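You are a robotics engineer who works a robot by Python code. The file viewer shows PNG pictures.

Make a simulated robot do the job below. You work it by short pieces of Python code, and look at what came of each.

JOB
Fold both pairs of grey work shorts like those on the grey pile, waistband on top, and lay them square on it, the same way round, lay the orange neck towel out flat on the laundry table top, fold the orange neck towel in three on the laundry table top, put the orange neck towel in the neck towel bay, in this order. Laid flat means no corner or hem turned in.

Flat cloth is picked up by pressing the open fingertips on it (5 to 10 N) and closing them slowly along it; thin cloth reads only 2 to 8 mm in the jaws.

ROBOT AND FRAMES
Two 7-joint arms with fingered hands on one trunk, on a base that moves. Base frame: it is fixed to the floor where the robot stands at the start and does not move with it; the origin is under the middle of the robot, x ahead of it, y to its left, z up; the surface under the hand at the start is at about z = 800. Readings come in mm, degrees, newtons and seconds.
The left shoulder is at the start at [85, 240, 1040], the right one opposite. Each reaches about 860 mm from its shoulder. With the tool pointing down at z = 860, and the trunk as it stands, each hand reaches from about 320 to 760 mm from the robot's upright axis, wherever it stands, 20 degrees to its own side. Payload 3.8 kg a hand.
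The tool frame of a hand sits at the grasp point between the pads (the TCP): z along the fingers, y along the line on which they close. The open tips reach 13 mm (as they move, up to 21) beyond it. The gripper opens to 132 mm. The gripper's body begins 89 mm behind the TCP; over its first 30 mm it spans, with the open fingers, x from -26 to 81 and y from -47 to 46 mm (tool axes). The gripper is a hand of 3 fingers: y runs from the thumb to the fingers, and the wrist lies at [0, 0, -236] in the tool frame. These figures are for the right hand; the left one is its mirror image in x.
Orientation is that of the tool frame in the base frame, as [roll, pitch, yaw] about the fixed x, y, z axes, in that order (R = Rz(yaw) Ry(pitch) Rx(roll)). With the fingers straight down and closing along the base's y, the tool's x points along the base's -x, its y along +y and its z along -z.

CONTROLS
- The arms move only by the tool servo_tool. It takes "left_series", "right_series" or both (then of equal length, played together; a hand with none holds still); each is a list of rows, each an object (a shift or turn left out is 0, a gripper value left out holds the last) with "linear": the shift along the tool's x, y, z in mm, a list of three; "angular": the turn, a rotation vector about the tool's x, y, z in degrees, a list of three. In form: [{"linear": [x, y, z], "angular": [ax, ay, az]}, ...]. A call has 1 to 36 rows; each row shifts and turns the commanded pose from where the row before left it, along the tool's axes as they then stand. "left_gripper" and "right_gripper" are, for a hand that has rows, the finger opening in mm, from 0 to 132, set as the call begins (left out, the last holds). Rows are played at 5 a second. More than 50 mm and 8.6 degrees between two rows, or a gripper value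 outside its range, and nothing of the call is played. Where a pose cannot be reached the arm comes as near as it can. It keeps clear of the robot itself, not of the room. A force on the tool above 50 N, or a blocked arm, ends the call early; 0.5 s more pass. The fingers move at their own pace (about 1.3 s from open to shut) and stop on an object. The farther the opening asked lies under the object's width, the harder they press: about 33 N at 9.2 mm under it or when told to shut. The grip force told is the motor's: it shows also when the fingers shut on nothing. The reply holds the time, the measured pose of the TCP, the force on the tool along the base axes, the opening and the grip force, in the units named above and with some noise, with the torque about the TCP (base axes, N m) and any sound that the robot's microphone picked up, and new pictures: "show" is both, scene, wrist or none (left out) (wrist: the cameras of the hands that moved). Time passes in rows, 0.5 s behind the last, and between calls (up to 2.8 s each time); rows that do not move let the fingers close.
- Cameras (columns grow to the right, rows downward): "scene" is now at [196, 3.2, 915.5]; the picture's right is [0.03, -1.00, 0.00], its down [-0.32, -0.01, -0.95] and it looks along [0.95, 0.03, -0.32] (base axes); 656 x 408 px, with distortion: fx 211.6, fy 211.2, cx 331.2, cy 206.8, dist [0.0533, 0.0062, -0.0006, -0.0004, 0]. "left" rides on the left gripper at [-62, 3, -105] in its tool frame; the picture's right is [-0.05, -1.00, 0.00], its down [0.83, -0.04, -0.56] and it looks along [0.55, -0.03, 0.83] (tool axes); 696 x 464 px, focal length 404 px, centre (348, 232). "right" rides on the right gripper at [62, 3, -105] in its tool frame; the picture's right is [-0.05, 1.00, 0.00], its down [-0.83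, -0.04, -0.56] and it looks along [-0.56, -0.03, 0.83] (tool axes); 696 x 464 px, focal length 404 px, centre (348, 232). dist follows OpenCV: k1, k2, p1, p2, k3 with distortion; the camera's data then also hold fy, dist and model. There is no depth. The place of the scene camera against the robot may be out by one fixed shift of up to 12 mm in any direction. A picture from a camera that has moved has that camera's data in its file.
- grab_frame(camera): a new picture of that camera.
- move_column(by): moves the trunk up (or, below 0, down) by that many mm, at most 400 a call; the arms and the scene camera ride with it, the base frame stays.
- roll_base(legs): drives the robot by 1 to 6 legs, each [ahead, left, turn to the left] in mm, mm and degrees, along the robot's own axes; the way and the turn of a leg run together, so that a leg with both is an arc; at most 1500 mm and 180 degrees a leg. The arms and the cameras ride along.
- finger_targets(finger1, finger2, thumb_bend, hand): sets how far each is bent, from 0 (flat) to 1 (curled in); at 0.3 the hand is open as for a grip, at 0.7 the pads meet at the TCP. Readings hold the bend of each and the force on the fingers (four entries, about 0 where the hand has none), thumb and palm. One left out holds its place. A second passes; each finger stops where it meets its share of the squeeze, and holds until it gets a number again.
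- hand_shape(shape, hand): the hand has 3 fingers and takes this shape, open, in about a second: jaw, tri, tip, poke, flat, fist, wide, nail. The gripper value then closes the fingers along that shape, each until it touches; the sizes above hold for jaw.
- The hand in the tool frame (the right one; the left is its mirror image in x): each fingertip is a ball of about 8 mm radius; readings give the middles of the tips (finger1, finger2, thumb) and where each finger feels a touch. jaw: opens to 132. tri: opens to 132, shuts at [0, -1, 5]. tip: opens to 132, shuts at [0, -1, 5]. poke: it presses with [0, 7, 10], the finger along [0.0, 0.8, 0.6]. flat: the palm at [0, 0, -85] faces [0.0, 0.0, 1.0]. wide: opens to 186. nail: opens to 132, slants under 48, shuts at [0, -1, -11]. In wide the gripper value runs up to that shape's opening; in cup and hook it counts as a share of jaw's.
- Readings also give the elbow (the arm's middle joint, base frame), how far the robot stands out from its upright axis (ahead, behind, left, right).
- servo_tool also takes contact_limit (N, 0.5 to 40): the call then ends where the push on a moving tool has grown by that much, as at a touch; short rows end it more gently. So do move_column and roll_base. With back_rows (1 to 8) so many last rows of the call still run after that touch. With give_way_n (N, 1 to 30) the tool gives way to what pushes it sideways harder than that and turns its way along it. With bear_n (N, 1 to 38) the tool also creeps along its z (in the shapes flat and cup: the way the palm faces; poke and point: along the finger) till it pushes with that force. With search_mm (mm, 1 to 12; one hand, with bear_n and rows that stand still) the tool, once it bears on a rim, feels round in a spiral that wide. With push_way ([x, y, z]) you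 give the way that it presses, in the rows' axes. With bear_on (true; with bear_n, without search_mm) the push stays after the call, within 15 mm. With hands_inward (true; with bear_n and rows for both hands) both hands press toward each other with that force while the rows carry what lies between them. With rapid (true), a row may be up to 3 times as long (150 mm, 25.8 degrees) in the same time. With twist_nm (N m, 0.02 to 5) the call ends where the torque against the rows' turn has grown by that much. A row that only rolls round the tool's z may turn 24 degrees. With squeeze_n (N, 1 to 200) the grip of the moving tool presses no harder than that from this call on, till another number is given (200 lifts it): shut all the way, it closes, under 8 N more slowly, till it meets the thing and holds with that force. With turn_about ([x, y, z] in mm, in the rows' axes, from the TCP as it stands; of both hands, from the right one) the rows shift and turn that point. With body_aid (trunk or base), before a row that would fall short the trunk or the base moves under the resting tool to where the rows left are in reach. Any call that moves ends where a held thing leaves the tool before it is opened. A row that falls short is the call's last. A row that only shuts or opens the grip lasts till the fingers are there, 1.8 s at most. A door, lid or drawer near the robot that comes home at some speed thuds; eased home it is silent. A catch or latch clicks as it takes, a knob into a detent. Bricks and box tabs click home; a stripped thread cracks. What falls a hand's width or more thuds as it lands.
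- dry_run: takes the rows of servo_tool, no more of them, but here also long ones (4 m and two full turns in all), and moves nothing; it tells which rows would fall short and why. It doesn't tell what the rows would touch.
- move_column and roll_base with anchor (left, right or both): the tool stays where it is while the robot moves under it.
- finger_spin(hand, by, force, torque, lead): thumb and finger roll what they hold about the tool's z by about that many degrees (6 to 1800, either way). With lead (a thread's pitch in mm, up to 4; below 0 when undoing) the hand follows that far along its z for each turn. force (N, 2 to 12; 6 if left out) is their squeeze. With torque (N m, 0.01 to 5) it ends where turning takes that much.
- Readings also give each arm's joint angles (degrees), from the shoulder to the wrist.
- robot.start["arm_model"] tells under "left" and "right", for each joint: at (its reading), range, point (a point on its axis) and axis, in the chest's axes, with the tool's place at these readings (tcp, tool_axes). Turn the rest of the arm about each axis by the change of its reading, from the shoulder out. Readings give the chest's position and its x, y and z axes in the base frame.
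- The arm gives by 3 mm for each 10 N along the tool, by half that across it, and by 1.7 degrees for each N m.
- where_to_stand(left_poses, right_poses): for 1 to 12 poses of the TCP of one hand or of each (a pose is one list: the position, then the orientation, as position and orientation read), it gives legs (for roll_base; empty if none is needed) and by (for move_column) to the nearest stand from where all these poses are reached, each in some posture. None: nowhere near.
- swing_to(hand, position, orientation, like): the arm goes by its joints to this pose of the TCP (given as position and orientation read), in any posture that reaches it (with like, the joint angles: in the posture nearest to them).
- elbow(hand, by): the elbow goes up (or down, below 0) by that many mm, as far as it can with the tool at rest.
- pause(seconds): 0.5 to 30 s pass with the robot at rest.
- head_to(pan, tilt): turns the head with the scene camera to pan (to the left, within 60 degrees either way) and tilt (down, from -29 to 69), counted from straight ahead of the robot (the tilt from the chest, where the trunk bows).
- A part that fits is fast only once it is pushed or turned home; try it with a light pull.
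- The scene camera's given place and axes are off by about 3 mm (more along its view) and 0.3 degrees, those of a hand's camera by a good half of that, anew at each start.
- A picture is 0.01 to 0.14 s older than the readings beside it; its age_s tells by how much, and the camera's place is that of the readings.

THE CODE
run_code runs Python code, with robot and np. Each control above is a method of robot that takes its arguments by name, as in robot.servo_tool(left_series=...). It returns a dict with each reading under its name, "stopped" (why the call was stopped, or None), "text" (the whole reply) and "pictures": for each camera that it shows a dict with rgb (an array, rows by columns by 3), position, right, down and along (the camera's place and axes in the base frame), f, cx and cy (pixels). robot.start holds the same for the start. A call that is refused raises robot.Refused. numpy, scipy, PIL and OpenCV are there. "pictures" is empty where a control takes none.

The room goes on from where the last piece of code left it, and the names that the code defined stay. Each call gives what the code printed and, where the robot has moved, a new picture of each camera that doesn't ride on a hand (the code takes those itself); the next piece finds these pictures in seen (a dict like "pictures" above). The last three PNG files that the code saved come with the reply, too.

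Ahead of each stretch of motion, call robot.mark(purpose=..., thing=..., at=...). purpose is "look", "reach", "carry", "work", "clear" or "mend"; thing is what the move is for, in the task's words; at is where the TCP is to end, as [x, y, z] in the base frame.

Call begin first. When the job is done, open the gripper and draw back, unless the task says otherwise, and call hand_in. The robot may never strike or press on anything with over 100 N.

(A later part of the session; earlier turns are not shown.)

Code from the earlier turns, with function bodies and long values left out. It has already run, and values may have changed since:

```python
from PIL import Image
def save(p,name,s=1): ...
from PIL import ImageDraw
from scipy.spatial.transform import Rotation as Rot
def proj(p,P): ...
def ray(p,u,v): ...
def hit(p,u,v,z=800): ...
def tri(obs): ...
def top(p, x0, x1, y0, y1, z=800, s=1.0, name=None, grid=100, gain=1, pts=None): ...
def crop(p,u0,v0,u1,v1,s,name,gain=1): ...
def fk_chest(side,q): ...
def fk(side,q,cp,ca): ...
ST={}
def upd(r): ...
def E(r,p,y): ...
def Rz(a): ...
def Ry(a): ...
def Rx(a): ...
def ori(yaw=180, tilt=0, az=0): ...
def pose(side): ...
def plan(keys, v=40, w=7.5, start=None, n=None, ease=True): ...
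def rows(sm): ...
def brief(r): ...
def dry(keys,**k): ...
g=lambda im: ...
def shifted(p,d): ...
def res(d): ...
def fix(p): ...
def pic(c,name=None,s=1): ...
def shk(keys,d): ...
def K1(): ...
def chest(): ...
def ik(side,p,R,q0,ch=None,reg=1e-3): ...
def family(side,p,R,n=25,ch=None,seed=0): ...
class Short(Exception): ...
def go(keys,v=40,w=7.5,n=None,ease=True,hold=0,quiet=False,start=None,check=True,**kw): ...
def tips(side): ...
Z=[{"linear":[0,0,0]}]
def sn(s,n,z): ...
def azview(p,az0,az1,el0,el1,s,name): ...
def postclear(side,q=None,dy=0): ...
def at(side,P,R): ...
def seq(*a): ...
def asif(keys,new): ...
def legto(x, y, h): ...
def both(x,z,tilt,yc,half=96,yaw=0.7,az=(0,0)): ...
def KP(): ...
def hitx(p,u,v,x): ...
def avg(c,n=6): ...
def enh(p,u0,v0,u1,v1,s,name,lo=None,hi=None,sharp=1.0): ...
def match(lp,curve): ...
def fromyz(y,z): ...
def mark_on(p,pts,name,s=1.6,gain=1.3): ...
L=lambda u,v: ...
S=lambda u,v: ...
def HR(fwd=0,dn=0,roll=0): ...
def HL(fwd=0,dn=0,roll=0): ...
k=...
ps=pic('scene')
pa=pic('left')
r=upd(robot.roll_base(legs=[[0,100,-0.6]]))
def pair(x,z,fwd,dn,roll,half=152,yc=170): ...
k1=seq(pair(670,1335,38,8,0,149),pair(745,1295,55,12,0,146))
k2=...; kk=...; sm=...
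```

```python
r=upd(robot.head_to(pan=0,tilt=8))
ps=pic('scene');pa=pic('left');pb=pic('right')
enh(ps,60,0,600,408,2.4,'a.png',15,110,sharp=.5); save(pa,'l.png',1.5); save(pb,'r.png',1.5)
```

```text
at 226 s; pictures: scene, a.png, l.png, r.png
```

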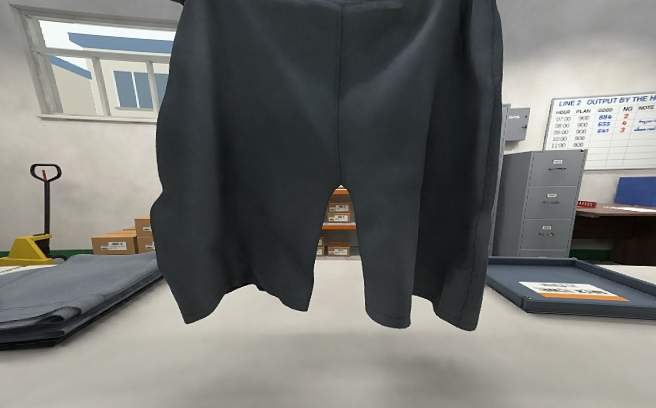

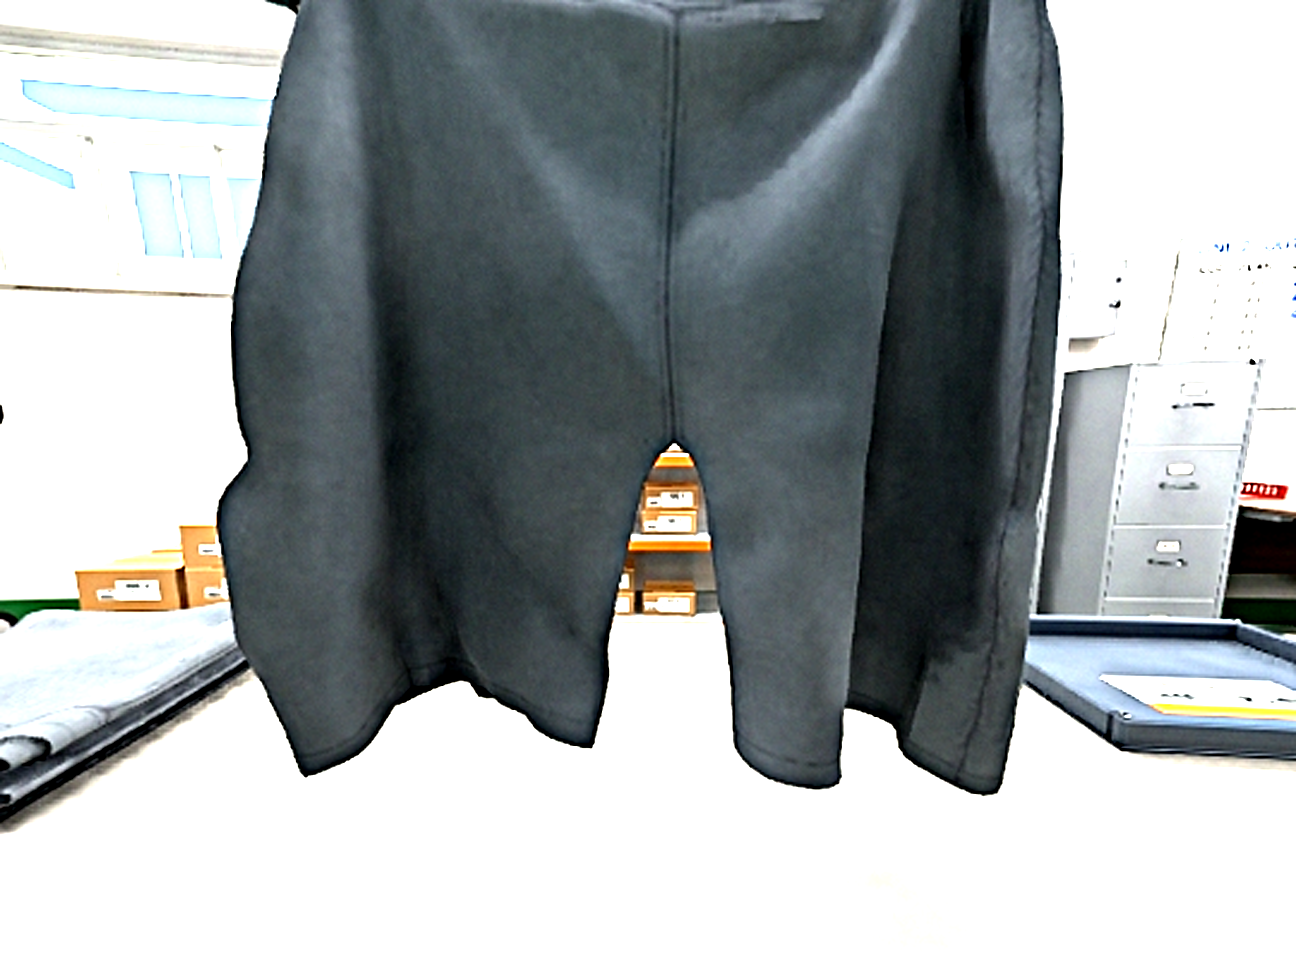

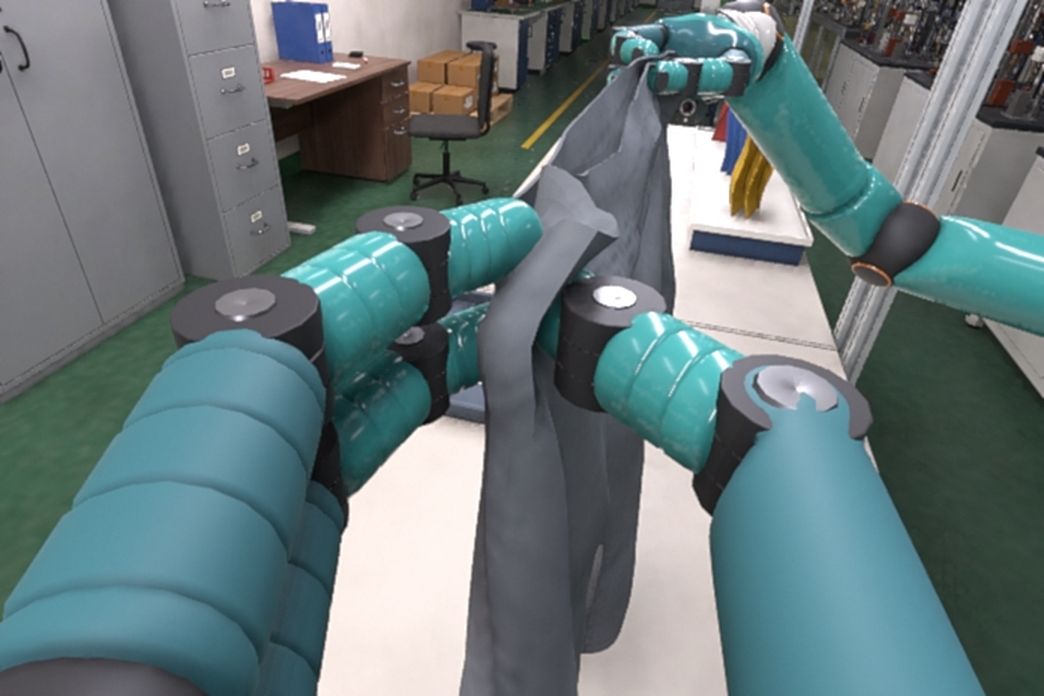

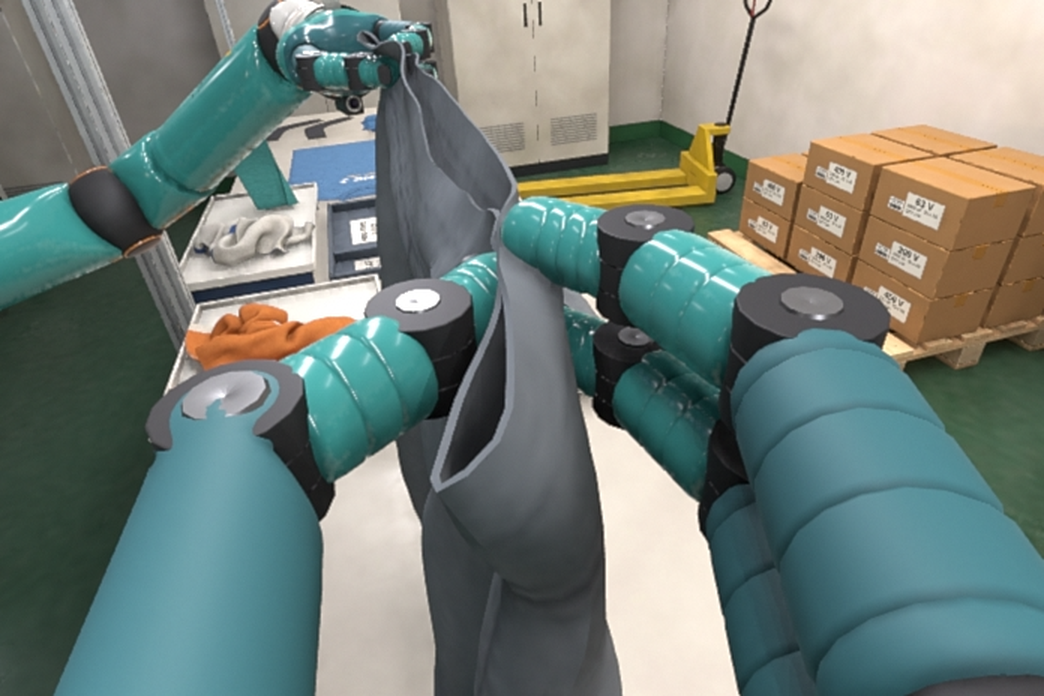

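```python
robot.mark(purpose="carry", thing="second pair of grey work shorts", at=[290,170,860])
k1=seq(pair(660,1335,32,14,0,150),pair(738,1295,50,20,0,147))
r=go(k1,v=25,w=6,hold=3,quiet=True)
enh(pic('scene'),130,20,530,340,2.5,'a.png',15,110,sharp=.5)
k2=seq(pair(675,1246,44,22,4,148),pair(560,1142,40,24,10,149),pair(420,1000,38,28,18,150),pair(295,872,35,35,24,151))
r=go(k2,v=32,w=6)
ps=pic('scene','b.png',2)
```

```text
t 233.6 stopped None base [-2.3, 167.6, 0.2] chest [-15.9, 167.9, 1182.1]
  left [293.3, 319.9, 872.5] [134.4, 35.3, 64.0] F [0.2, -7.8, -0.9] w 0.1 g 32.5 q [4.3, 78.2, -37.7, 142.4, -145.0, 22.5, -118.0] elb [27.1, 722.5, 1098.5]
  right [295.0, 26.7, 871.5] [133.6, -35.6, 116.2] F [0.1, 8.3, 0.4] w 0.0 g 33.1 q [5.4, 75.6, -39.1, 142.7, 31.0, -24.6, 64.7] elb [37.2, -385.5, 1079.8]
   ["left joints allow a turn about the tool's z of: [70.0, -350.0]", "right joints allow a turn about the tool's z of: [180.0, -340.0]"]
at 234 s; pictures: scene, a.png, b.png
```

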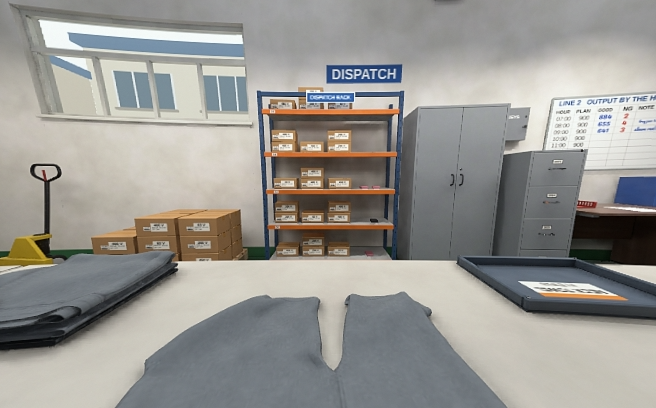

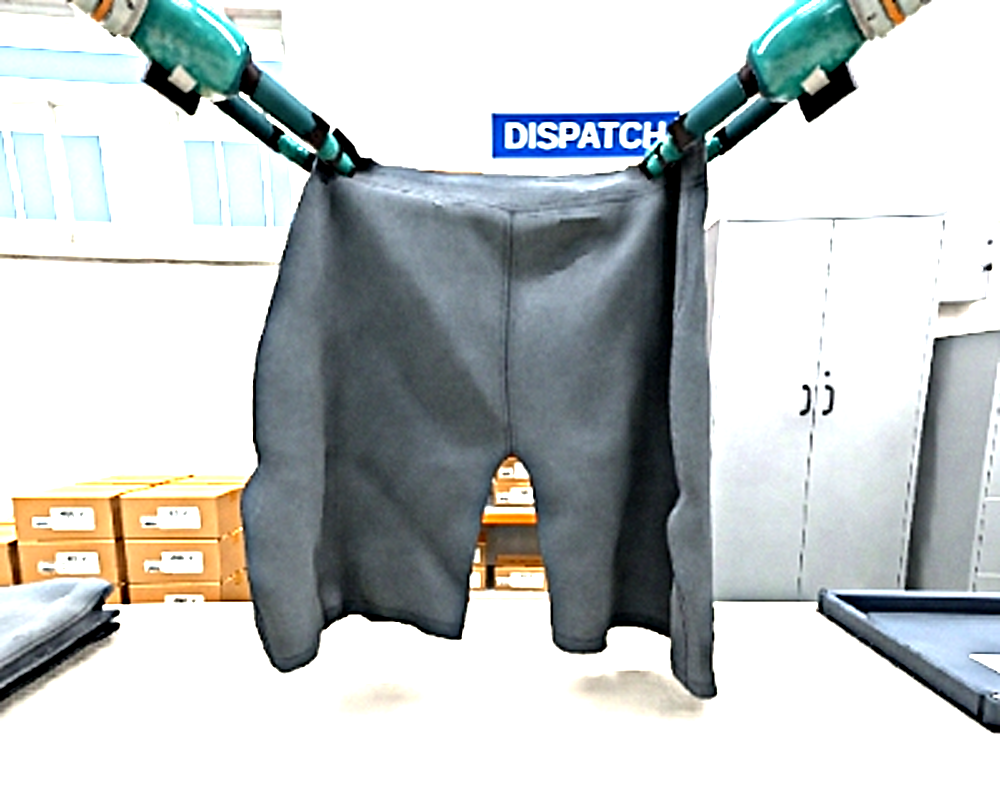

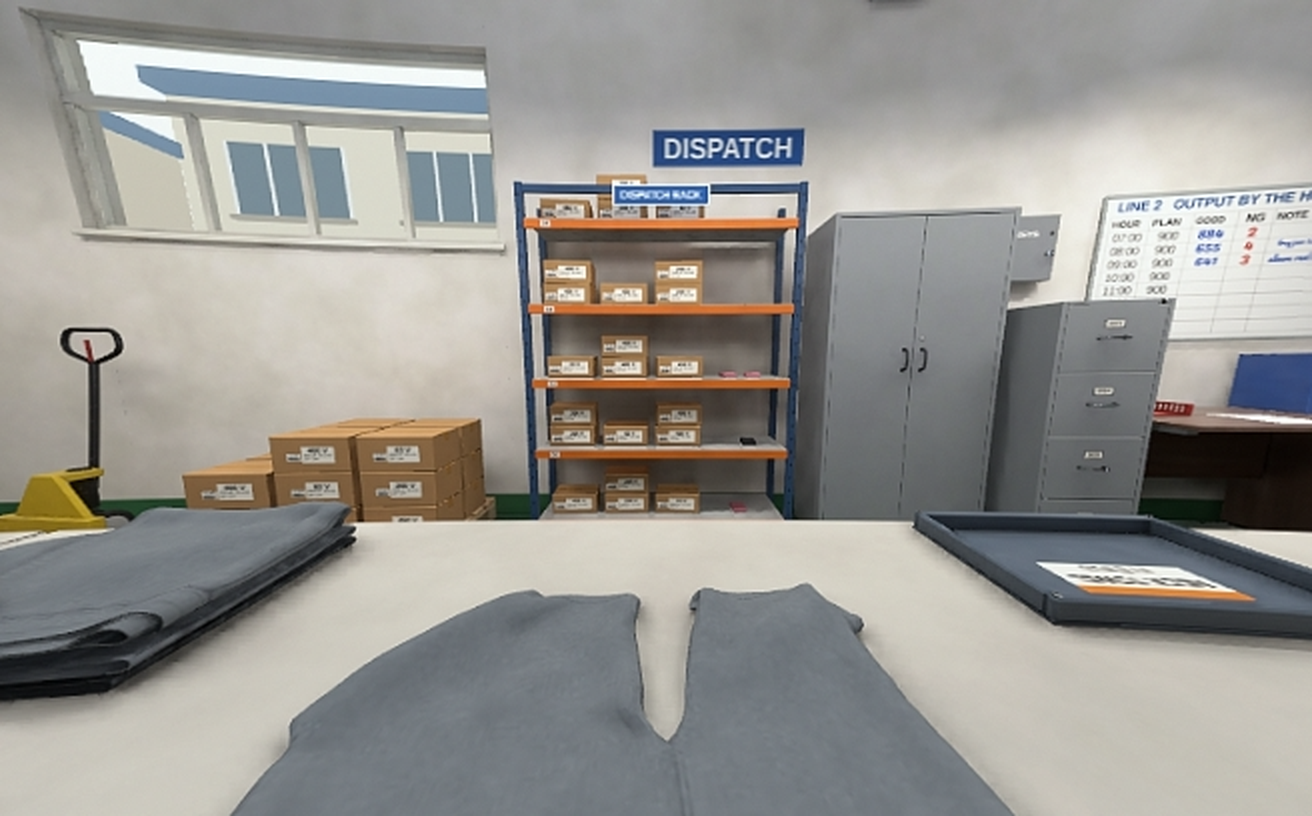

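```python
r=go(seq(pair(295,872,35,35,24,144)),n=1,quiet=True)
r=upd(robot.head_to(pan=0,tilt=48)); brief(r)
ps=avg('scene',4); save(ps,'a.png',2)
top(ps,200,850,-200,550,z=808,s=1.6,name='b.png',grid=50,gain=1.3)
```

```text
t 235.9 stopped None base [-2.3, 167.6, 0.2] chest [-16.7, 167.9, 1182.7]
  left [294.7, 314.4, 872.7] [134.4, 35.1, 64.1] F [-0.1, -4.2, -0.6] w 0.1 g 33.1 q [3.9, 75.5, -36.4, 142.2, -142.9, 25.2, -121.0] elb [26.3, 716.3, 1081.4]
  right [295.4, 24.8, 872.1] [134.8, -34.7, 115.7] F [-0.3, 4.4, -0.4] w 0.0 g 32.4 q [6.5, 76.1, -39.6, 143.0, 31.9, -26.1, 64.6] elb [37.6, -384.2, 1084.1]
at 236 s; pictures: scene, a.png, b.png
```

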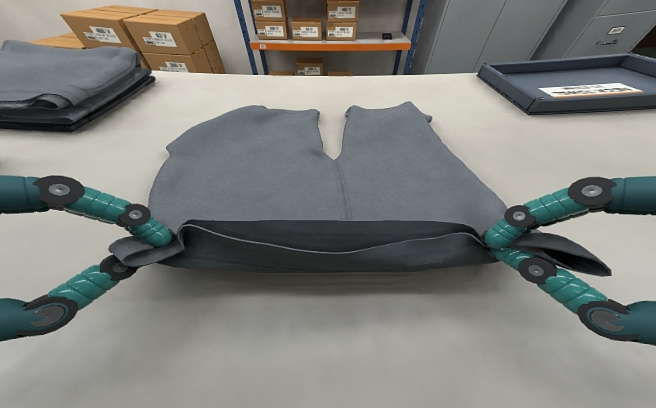

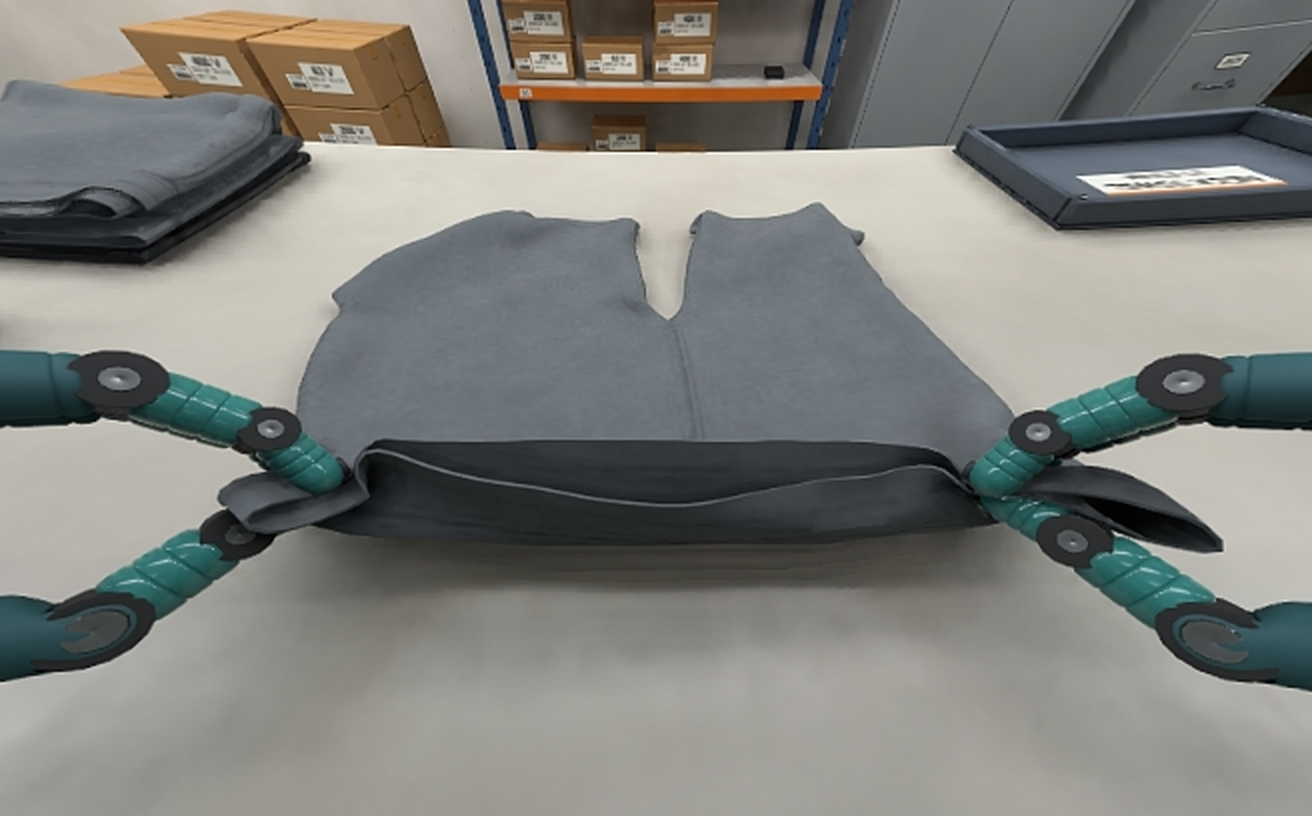

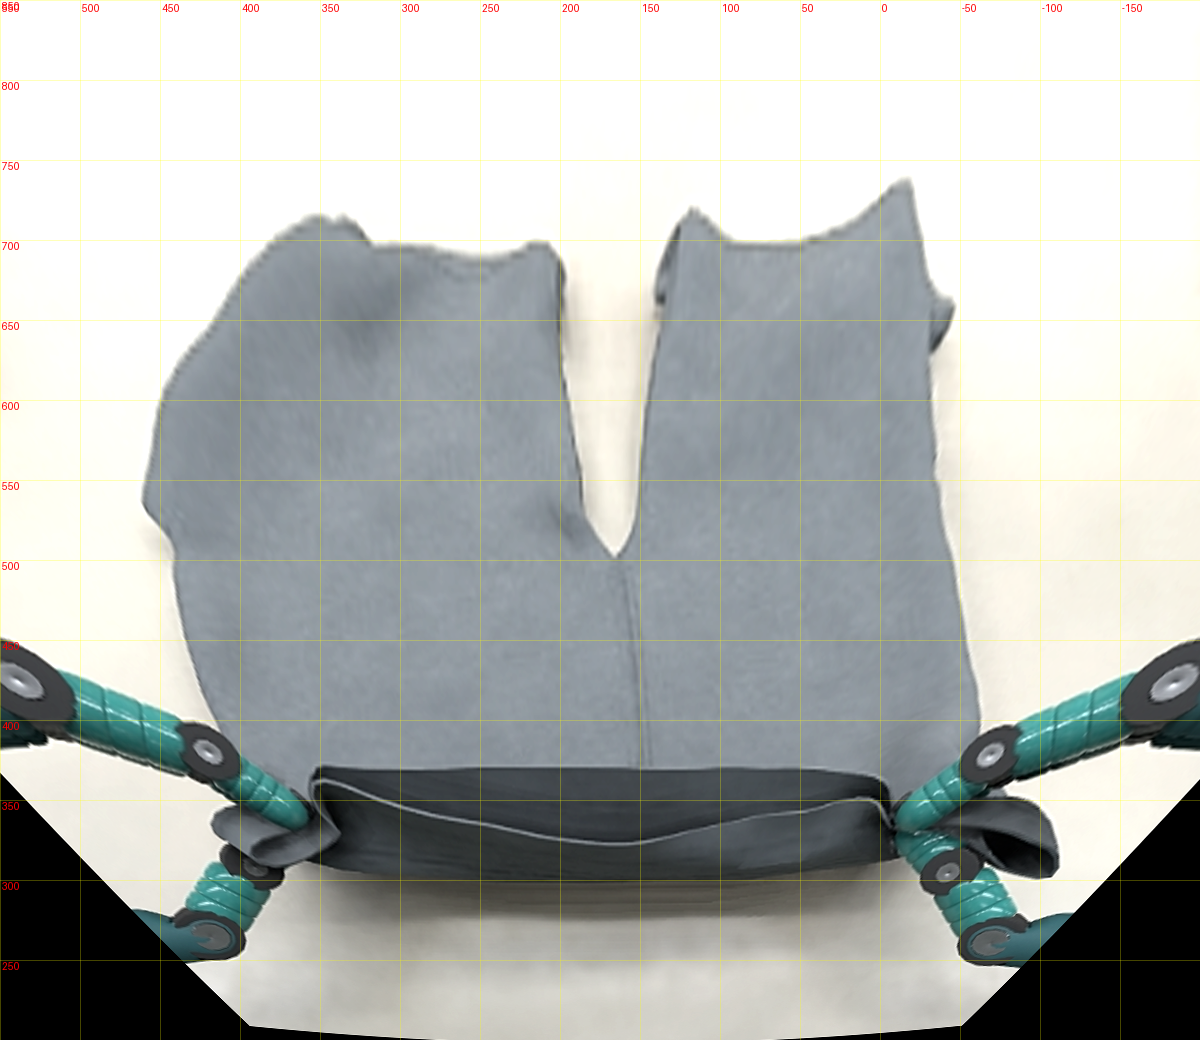

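```python
robot.mark(purpose="mend", thing="second pair of grey work shorts", at=[240,170,850])
r=upd(robot.roll_base(legs=[[-55,0,0]]))
r=go(seq(pair(242,846,32,38,28,143)),v=12,quiet=True)
k={'left':[([240,322,852],None),([250,362,900],HL(25,55,15)),([265,352,930],ori(90,0,0))],'right':[([240,16,852],None),([250,-32,900],HR(25,55,15)),([265,-25,930],ori(90,0,0))]}
r=go(k,v=20,w=7,left_gripper=50,right_gripper=50)
ps=avg('scene',4); save(ps,'a.png',2)
top(ps,130,780,-200,550,z=808,s=1.6,name='b.png',grid=50,gain=1.3)
```

```text
t 242.3 stopped None base [-58.6, 165.3, 0.0] chest [-72.2, 166.7, 1182.4]
  left [265.5, 352.0, 930.0] [179.6, -0.1, 89.9] F [-0.2, 0.6, -0.2] w 50.4 g 0.1 q [64.2, 63.3, -54.5, 132.9, -97.0, 95.7, -99.6] elb [185.4, 638.5, 1141.0]
  right [264.4, -25.1, 930.8] [179.9, 0.0, 90.0] F [0.9, -0.2, 0.6] w 50.1 g 0.1 q [65.9, 66.4, -57.0, 133.2, 84.3, -92.7, 79.6] elb [181.1, -312.9, 1155.6]
   ["left joints allow a turn about the tool's z of: [70.0, -270.0]", "right joints allow a turn about the tool's z of: [90.0, -250.0]"]
at 242 s; pictures: scene, a.png, b.png
```

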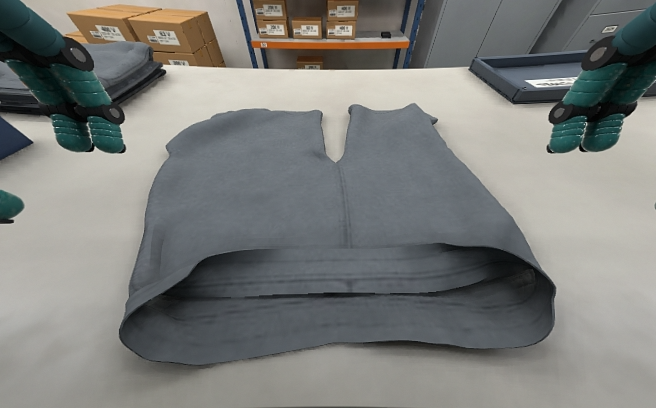

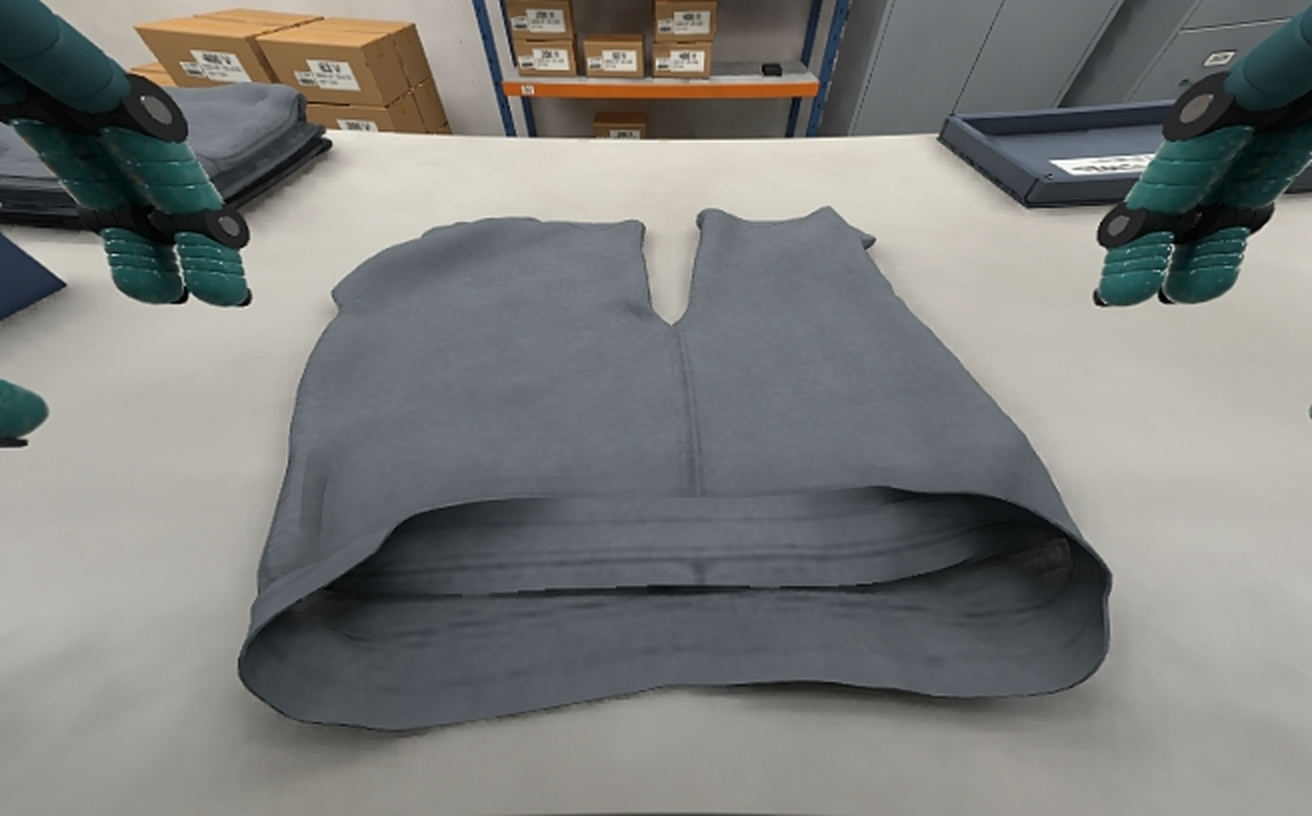

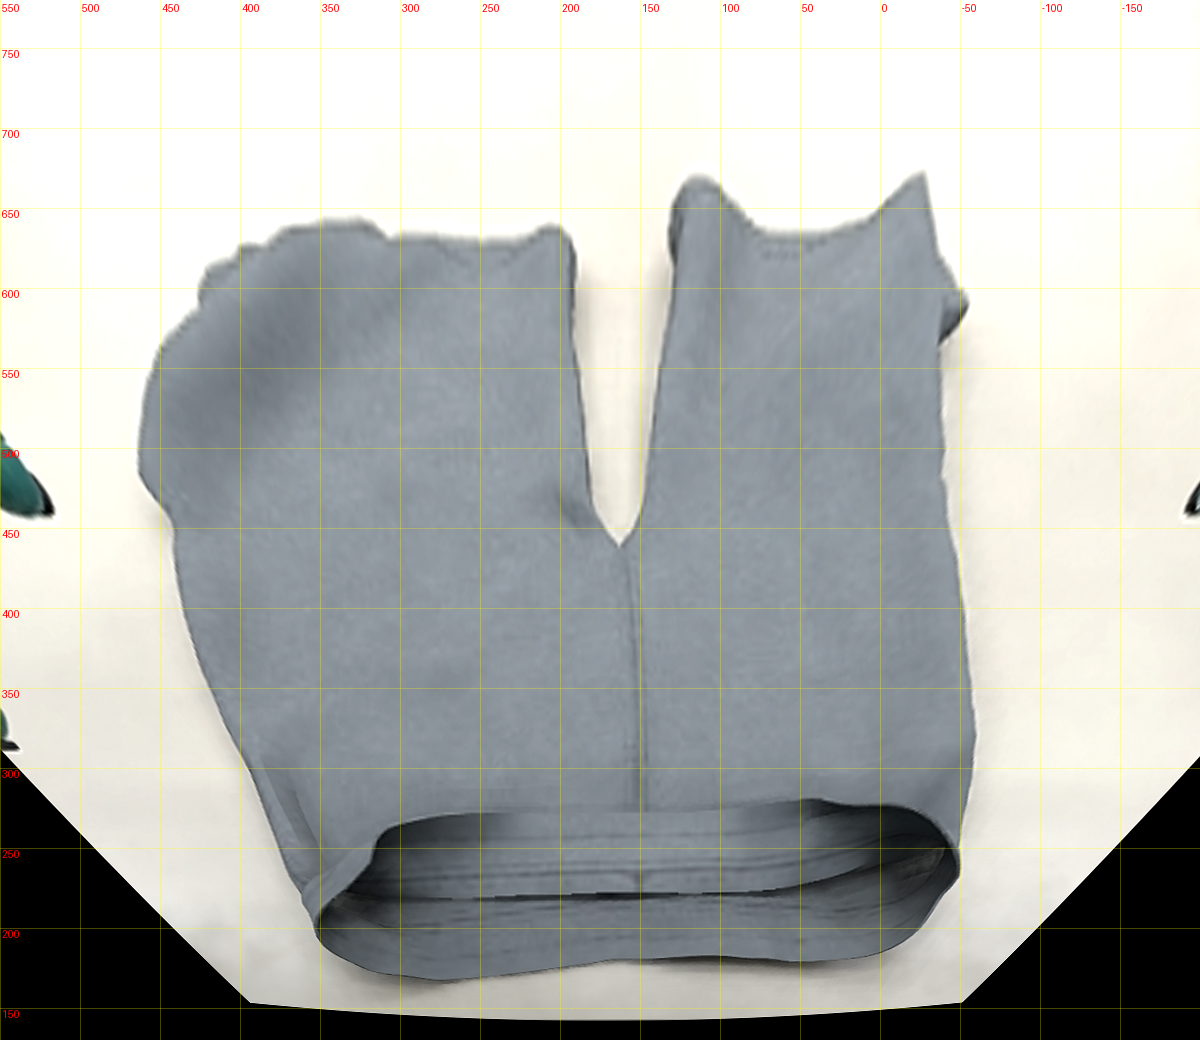

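```python
pa=avg('left',3);pb=avg('right',3); save(pa,'l.png',1.5); save(pb,'r.png',1.5)
a=top(pa,130,400,-120,450,z=815,s=2.5);b=top(pb,130,400,-120,450,z=815,s=2.5)
m=np.maximum(a,b); q={'rgb':m}
I=Image.fromarray(np.clip(m*1.4,0,255).astype(np.uint8));D=ImageDraw.Draw(I,'RGBA')
for x in range(150,401,50): D.line([(0,(400-x)*2.5),(I.width,(400-x)*2.5)],fill=(255,255,0,70));D.text((2,(400-x)*2.5),str(x),fill='red')
for y in range(-100,451,50): D.line([((450-y)*2.5,0),((450-y)*2.5,I.height)],fill=(255,255,0,70));D.text(((450-y)*2.5,2),str(y),fill='red')
I.save('a.png')
```

```text
at 242 s; pictures: l.png, r.png, a.png
```

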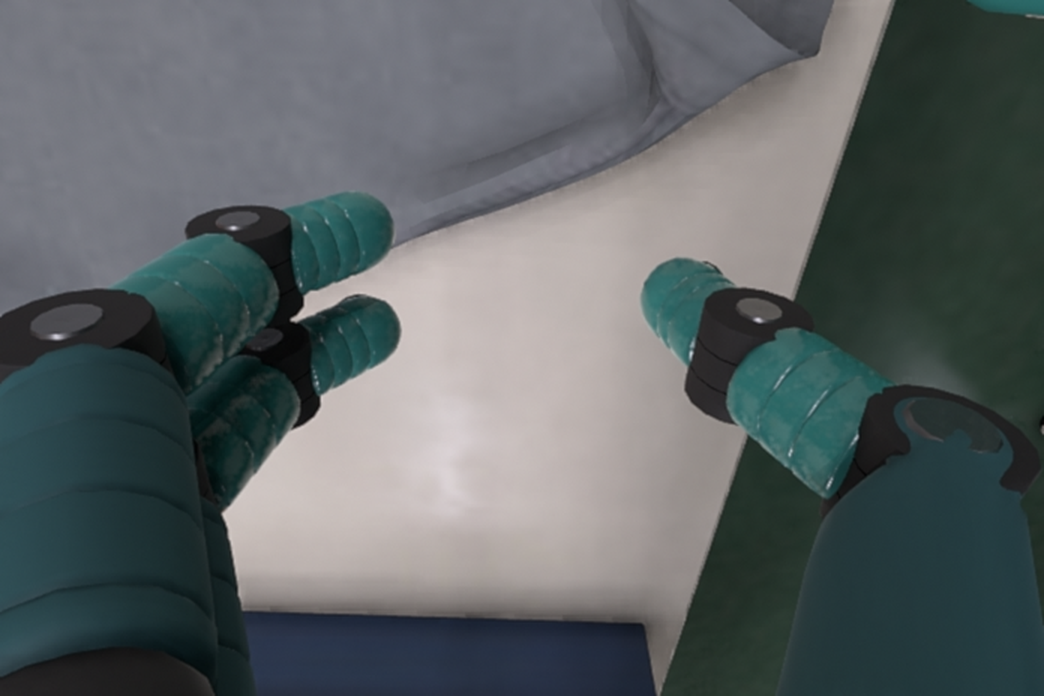

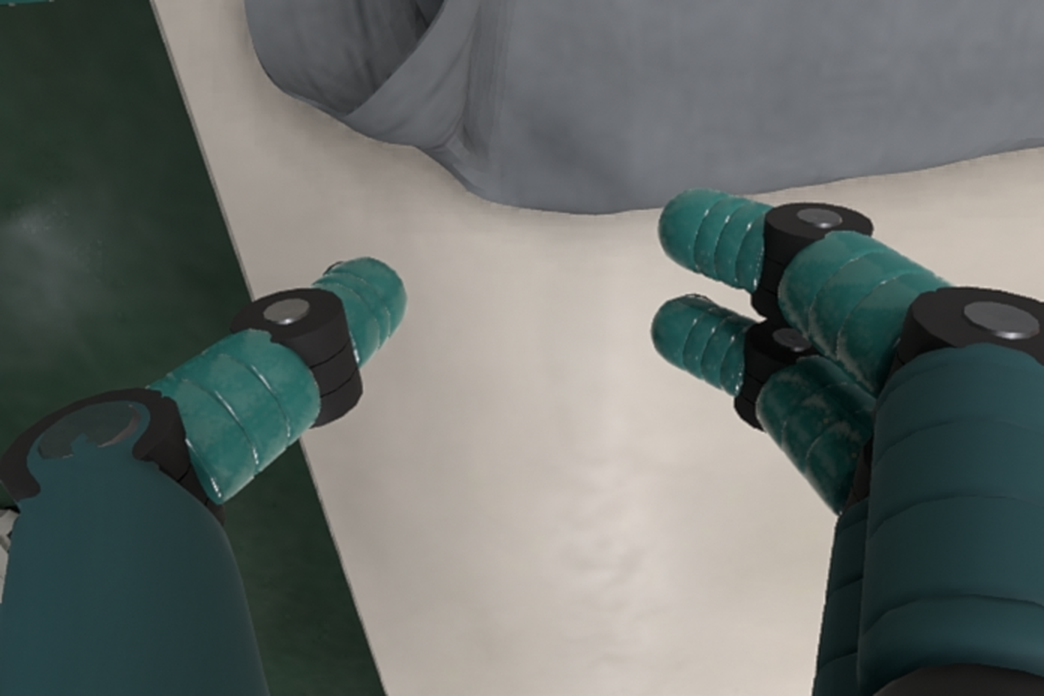

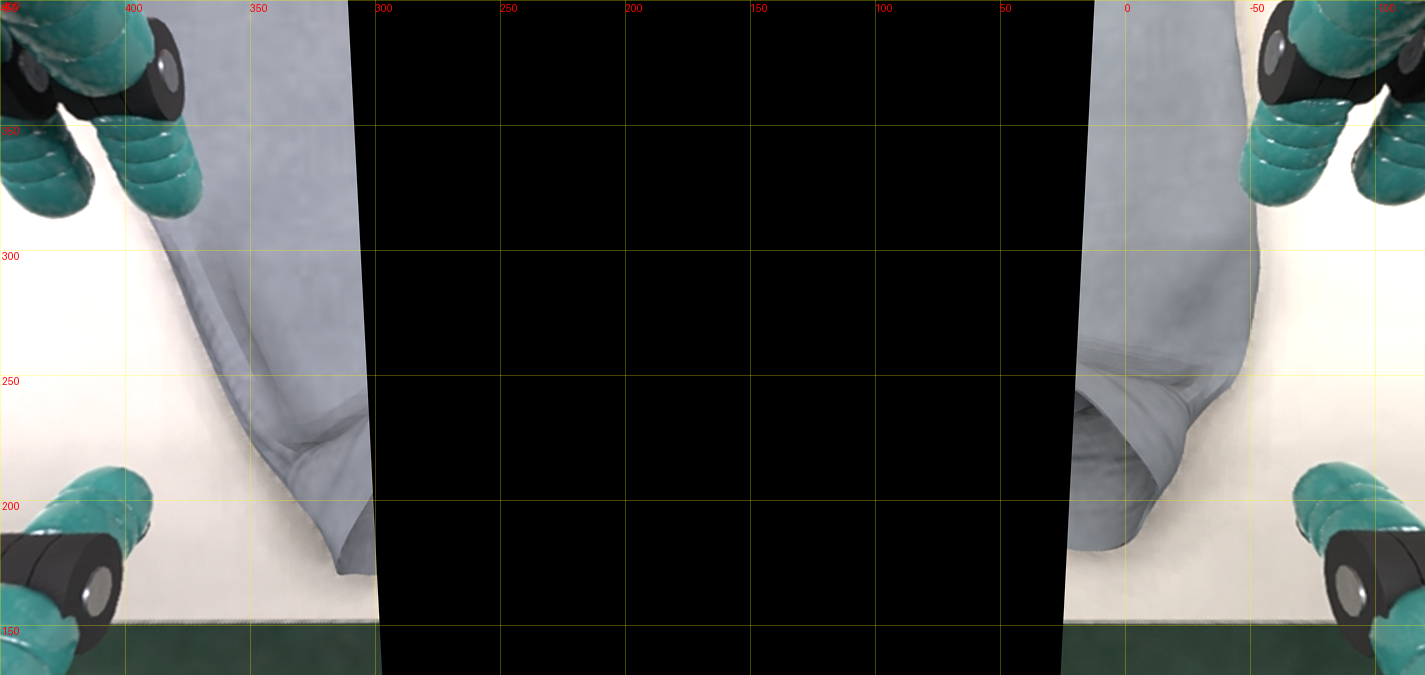

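```python
R90=ori(90,1,0)
r=go({'left':[([212,305,885],R90),([208,305,819],R90)],'right':[([218,4,885],R90),([214,4,819],R90)]},v=20,left_gripper=80,right_gripper=80)
print(tips('left'),tips('right'))
save(pic('left'),'l.png',1.2); save(pic('right'),'r.png',1.2)
```

```text
t 244.8 stopped None base [-58.6, 165.3, 0.0] chest [-72.2, 166.7, 1182.5]
  left [208.0, 305.3, 820.3] [179.2, -0.3, 90.4] F [0.4, -0.8, 0.7] w 78.4 g 0.1 q [55.2, 51.1, -69.5, 135.1, -119.6, 92.5, -88.0] elb [188.7, 602.9, 1059.1]
  right [211.6, 4.3, 819.6] [178.9, 0.1, 90.2] F [0.1, 0.6, 1.3] w 78.4 g 0.0 q [55.2, 57.1, -70.4, 136.2, 60.9, -88.3, 89.1] elb [176.6, -294.5, 1078.2]
   ["left joints allow a turn about the tool's z of: [90.0, -270.0]", "right joints allow a turn about the tool's z of: [100.0, -300.0]"]
[[255.5 293.6 815.7]
 [255.8 318.2 816.1]
 [158.6 304.1 815.5]] [[259.   16.8 815.8]
 [259.9  -7.8 815.3]
 [163.1   4.3 815. ]]
at 245 s; pictures: scene, l.png, r.png
```

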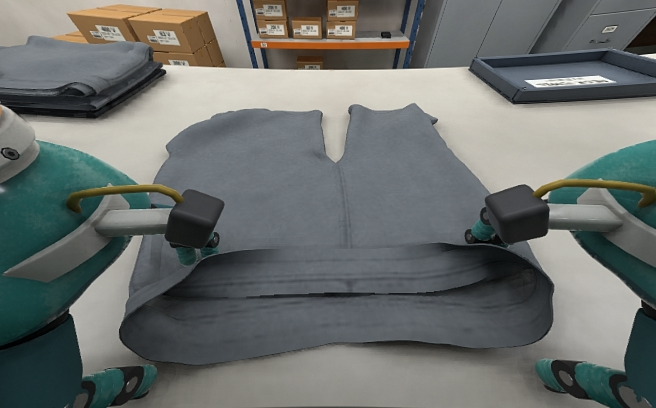

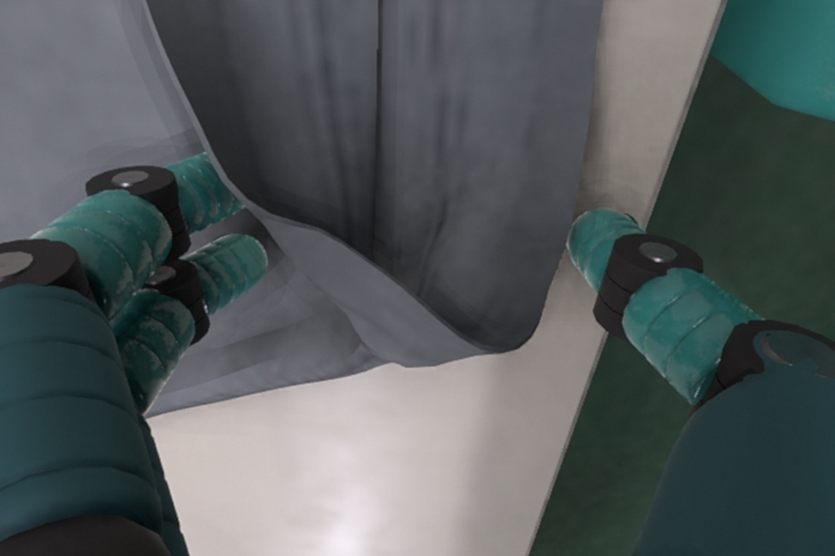

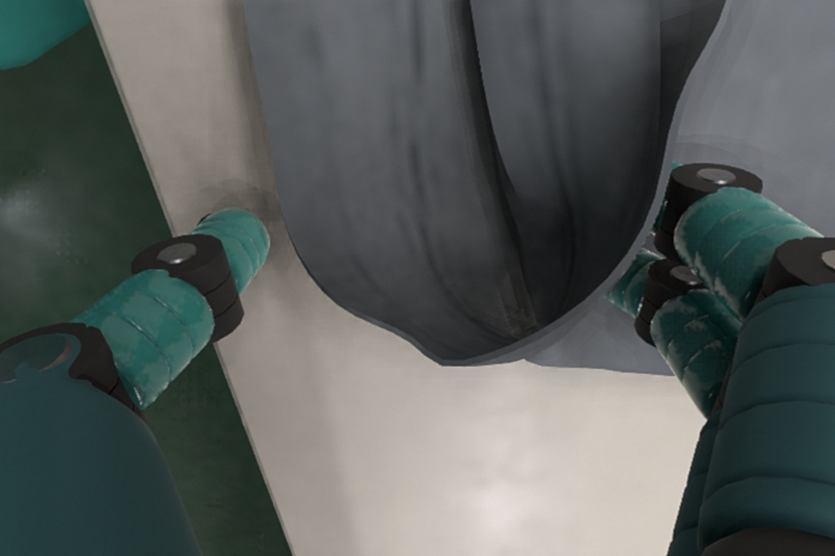

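```python
r=go({'left':[([208,305,816],R90)],'right':[([213,4,816],R90)]},n=1,hold=1,quiet=True,check=False)
r=upd(robot.servo_tool(left_series=Z*8,right_series=Z*8,left_gripper=0,right_gripper=0,squeeze_n=200)); brief(r)
print(tips('left'),tips('right'))
save(pic('left'),'l.png',1.2); save(pic('right'),'r.png',1.2)
```

```text
t 248.4 stopped None base [-58.6, 165.3, 0.0] chest [-72.5, 166.8, 1182.5]
  left [207.4, 304.4, 817.0] [179.2, 0.4, 89.8] F [0.5, 0.4, 2.7] w 0.0 g 0.1 q [54.6, 51.4, -69.8, 135.1, -120.3, 91.6, -88.7] elb [184.0, 604.4, 1057.9]
  right [215.2, 3.3, 816.3] [179.0, -0.1, 90.1] F [1.8, -0.7, 4.9] w 0.0 g 0.0 q [55.0, 57.1, -70.5, 135.7, 60.5, -87.9, 88.6] elb [176.1, -293.0, 1076.0]
   ["left joints allow a turn about the tool's z of: [90.0, -270.0]", "right joints allow a turn about the tool's z of: [100.0, -300.0]"]
[[216.9 291.9 811.5]
 [216.6 315.7 811.3]
 [198.4 304.4 811.5]] [[224.4  15.1 810.3]
 [224.8  -8.5 810.9]
 [204.7   3.2 809.9]]
at 249 s; pictures: scene, l.png, r.png
```

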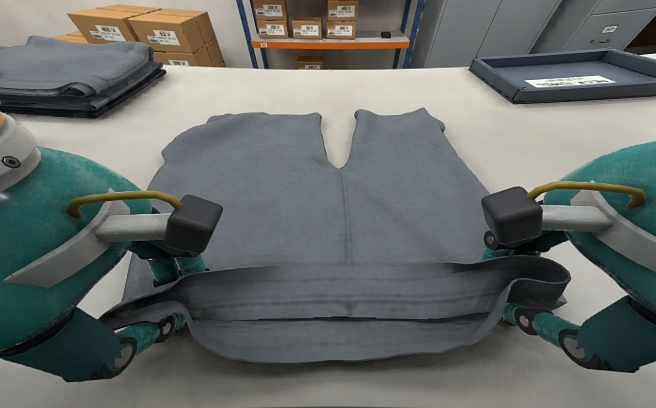

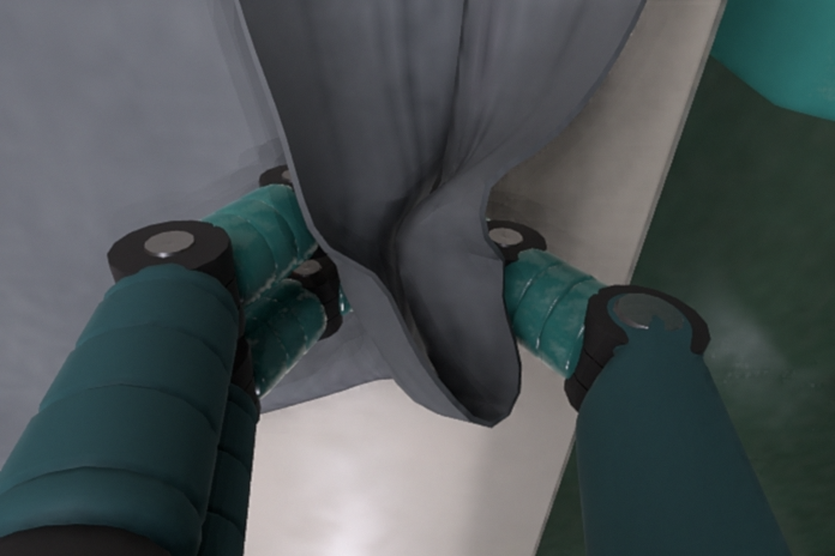

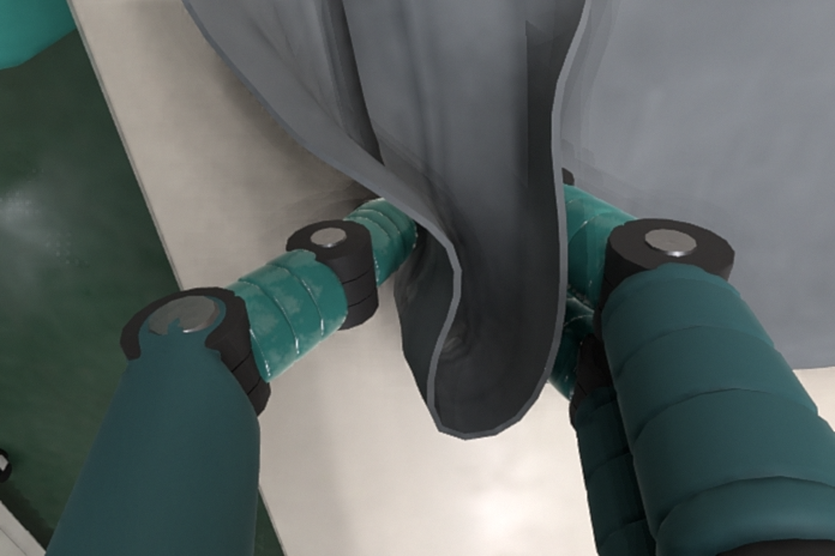

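```python
robot.mark(purpose="mend", thing="second pair of grey work shorts", at=[620,165,1330])
def pf(x,z,tilt,out,half=151,yc=160): return {'left':([x,yc+half,z],ori(90+out,tilt,out)),'right':([x,yc-half,z],ori(90-out,tilt,-out))}
r=go(seq(pf(215,870,3,0,151,155)),v=15,quiet=True)
print(ST['left_ft_force'],ST['right_ft_force'],ST['left_finger_force'],ST['right_finger_force'])
r=go(seq(pf(330,1030,25,0,152),pf(500,1220,55,8,154),pf(620,1320,75,15,156)),v=35,w=7)
r=upd(robot.head_to(pan=0,tilt=8))
r=upd(robot.pause(seconds=1))
ps=pic('scene'); enh(ps,110,0,550,380,2.6,'a.png',15,110,sharp=.5); save(pic('left'),'l.png',1.2); save(pic('right'),'r.png',1.2)
```

```text
[-0.1, -0.1, 0.5] [0.6, 0.4, -0.6] 33.4 33.3
t 254.9 stopped None base [-58.6, 165.3, 0.0] chest [-72.0, 166.8, 1182.5]
  left [621.6, 315.0, 1323.2] [104.8, -0.1, 105.0] F [0.2, -4.0, -0.8] w 0.0 g 32.6 q [106.1, 47.1, -64.3, 87.6, -147.7, 86.0, -106.7] elb [259.8, 505.7, 1299.3]
  right [622.1, 8.2, 1320.3] [105.3, 0.0, 75.2] F [1.0, 3.4, 0.0] w 0.0 g 33.1 q [103.6, 48.3, -61.4, 88.4, 31.4, -86.2, 71.4] elb [261.9, -183.4, 1291.2]
   ["left joints allow a turn about the tool's z of: [80.0, -290.0]", "right joints allow a turn about the tool's z of: [180.0, -280.0]"]
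at 258 s; pictures: scene, a.png, l.png, r.png
```

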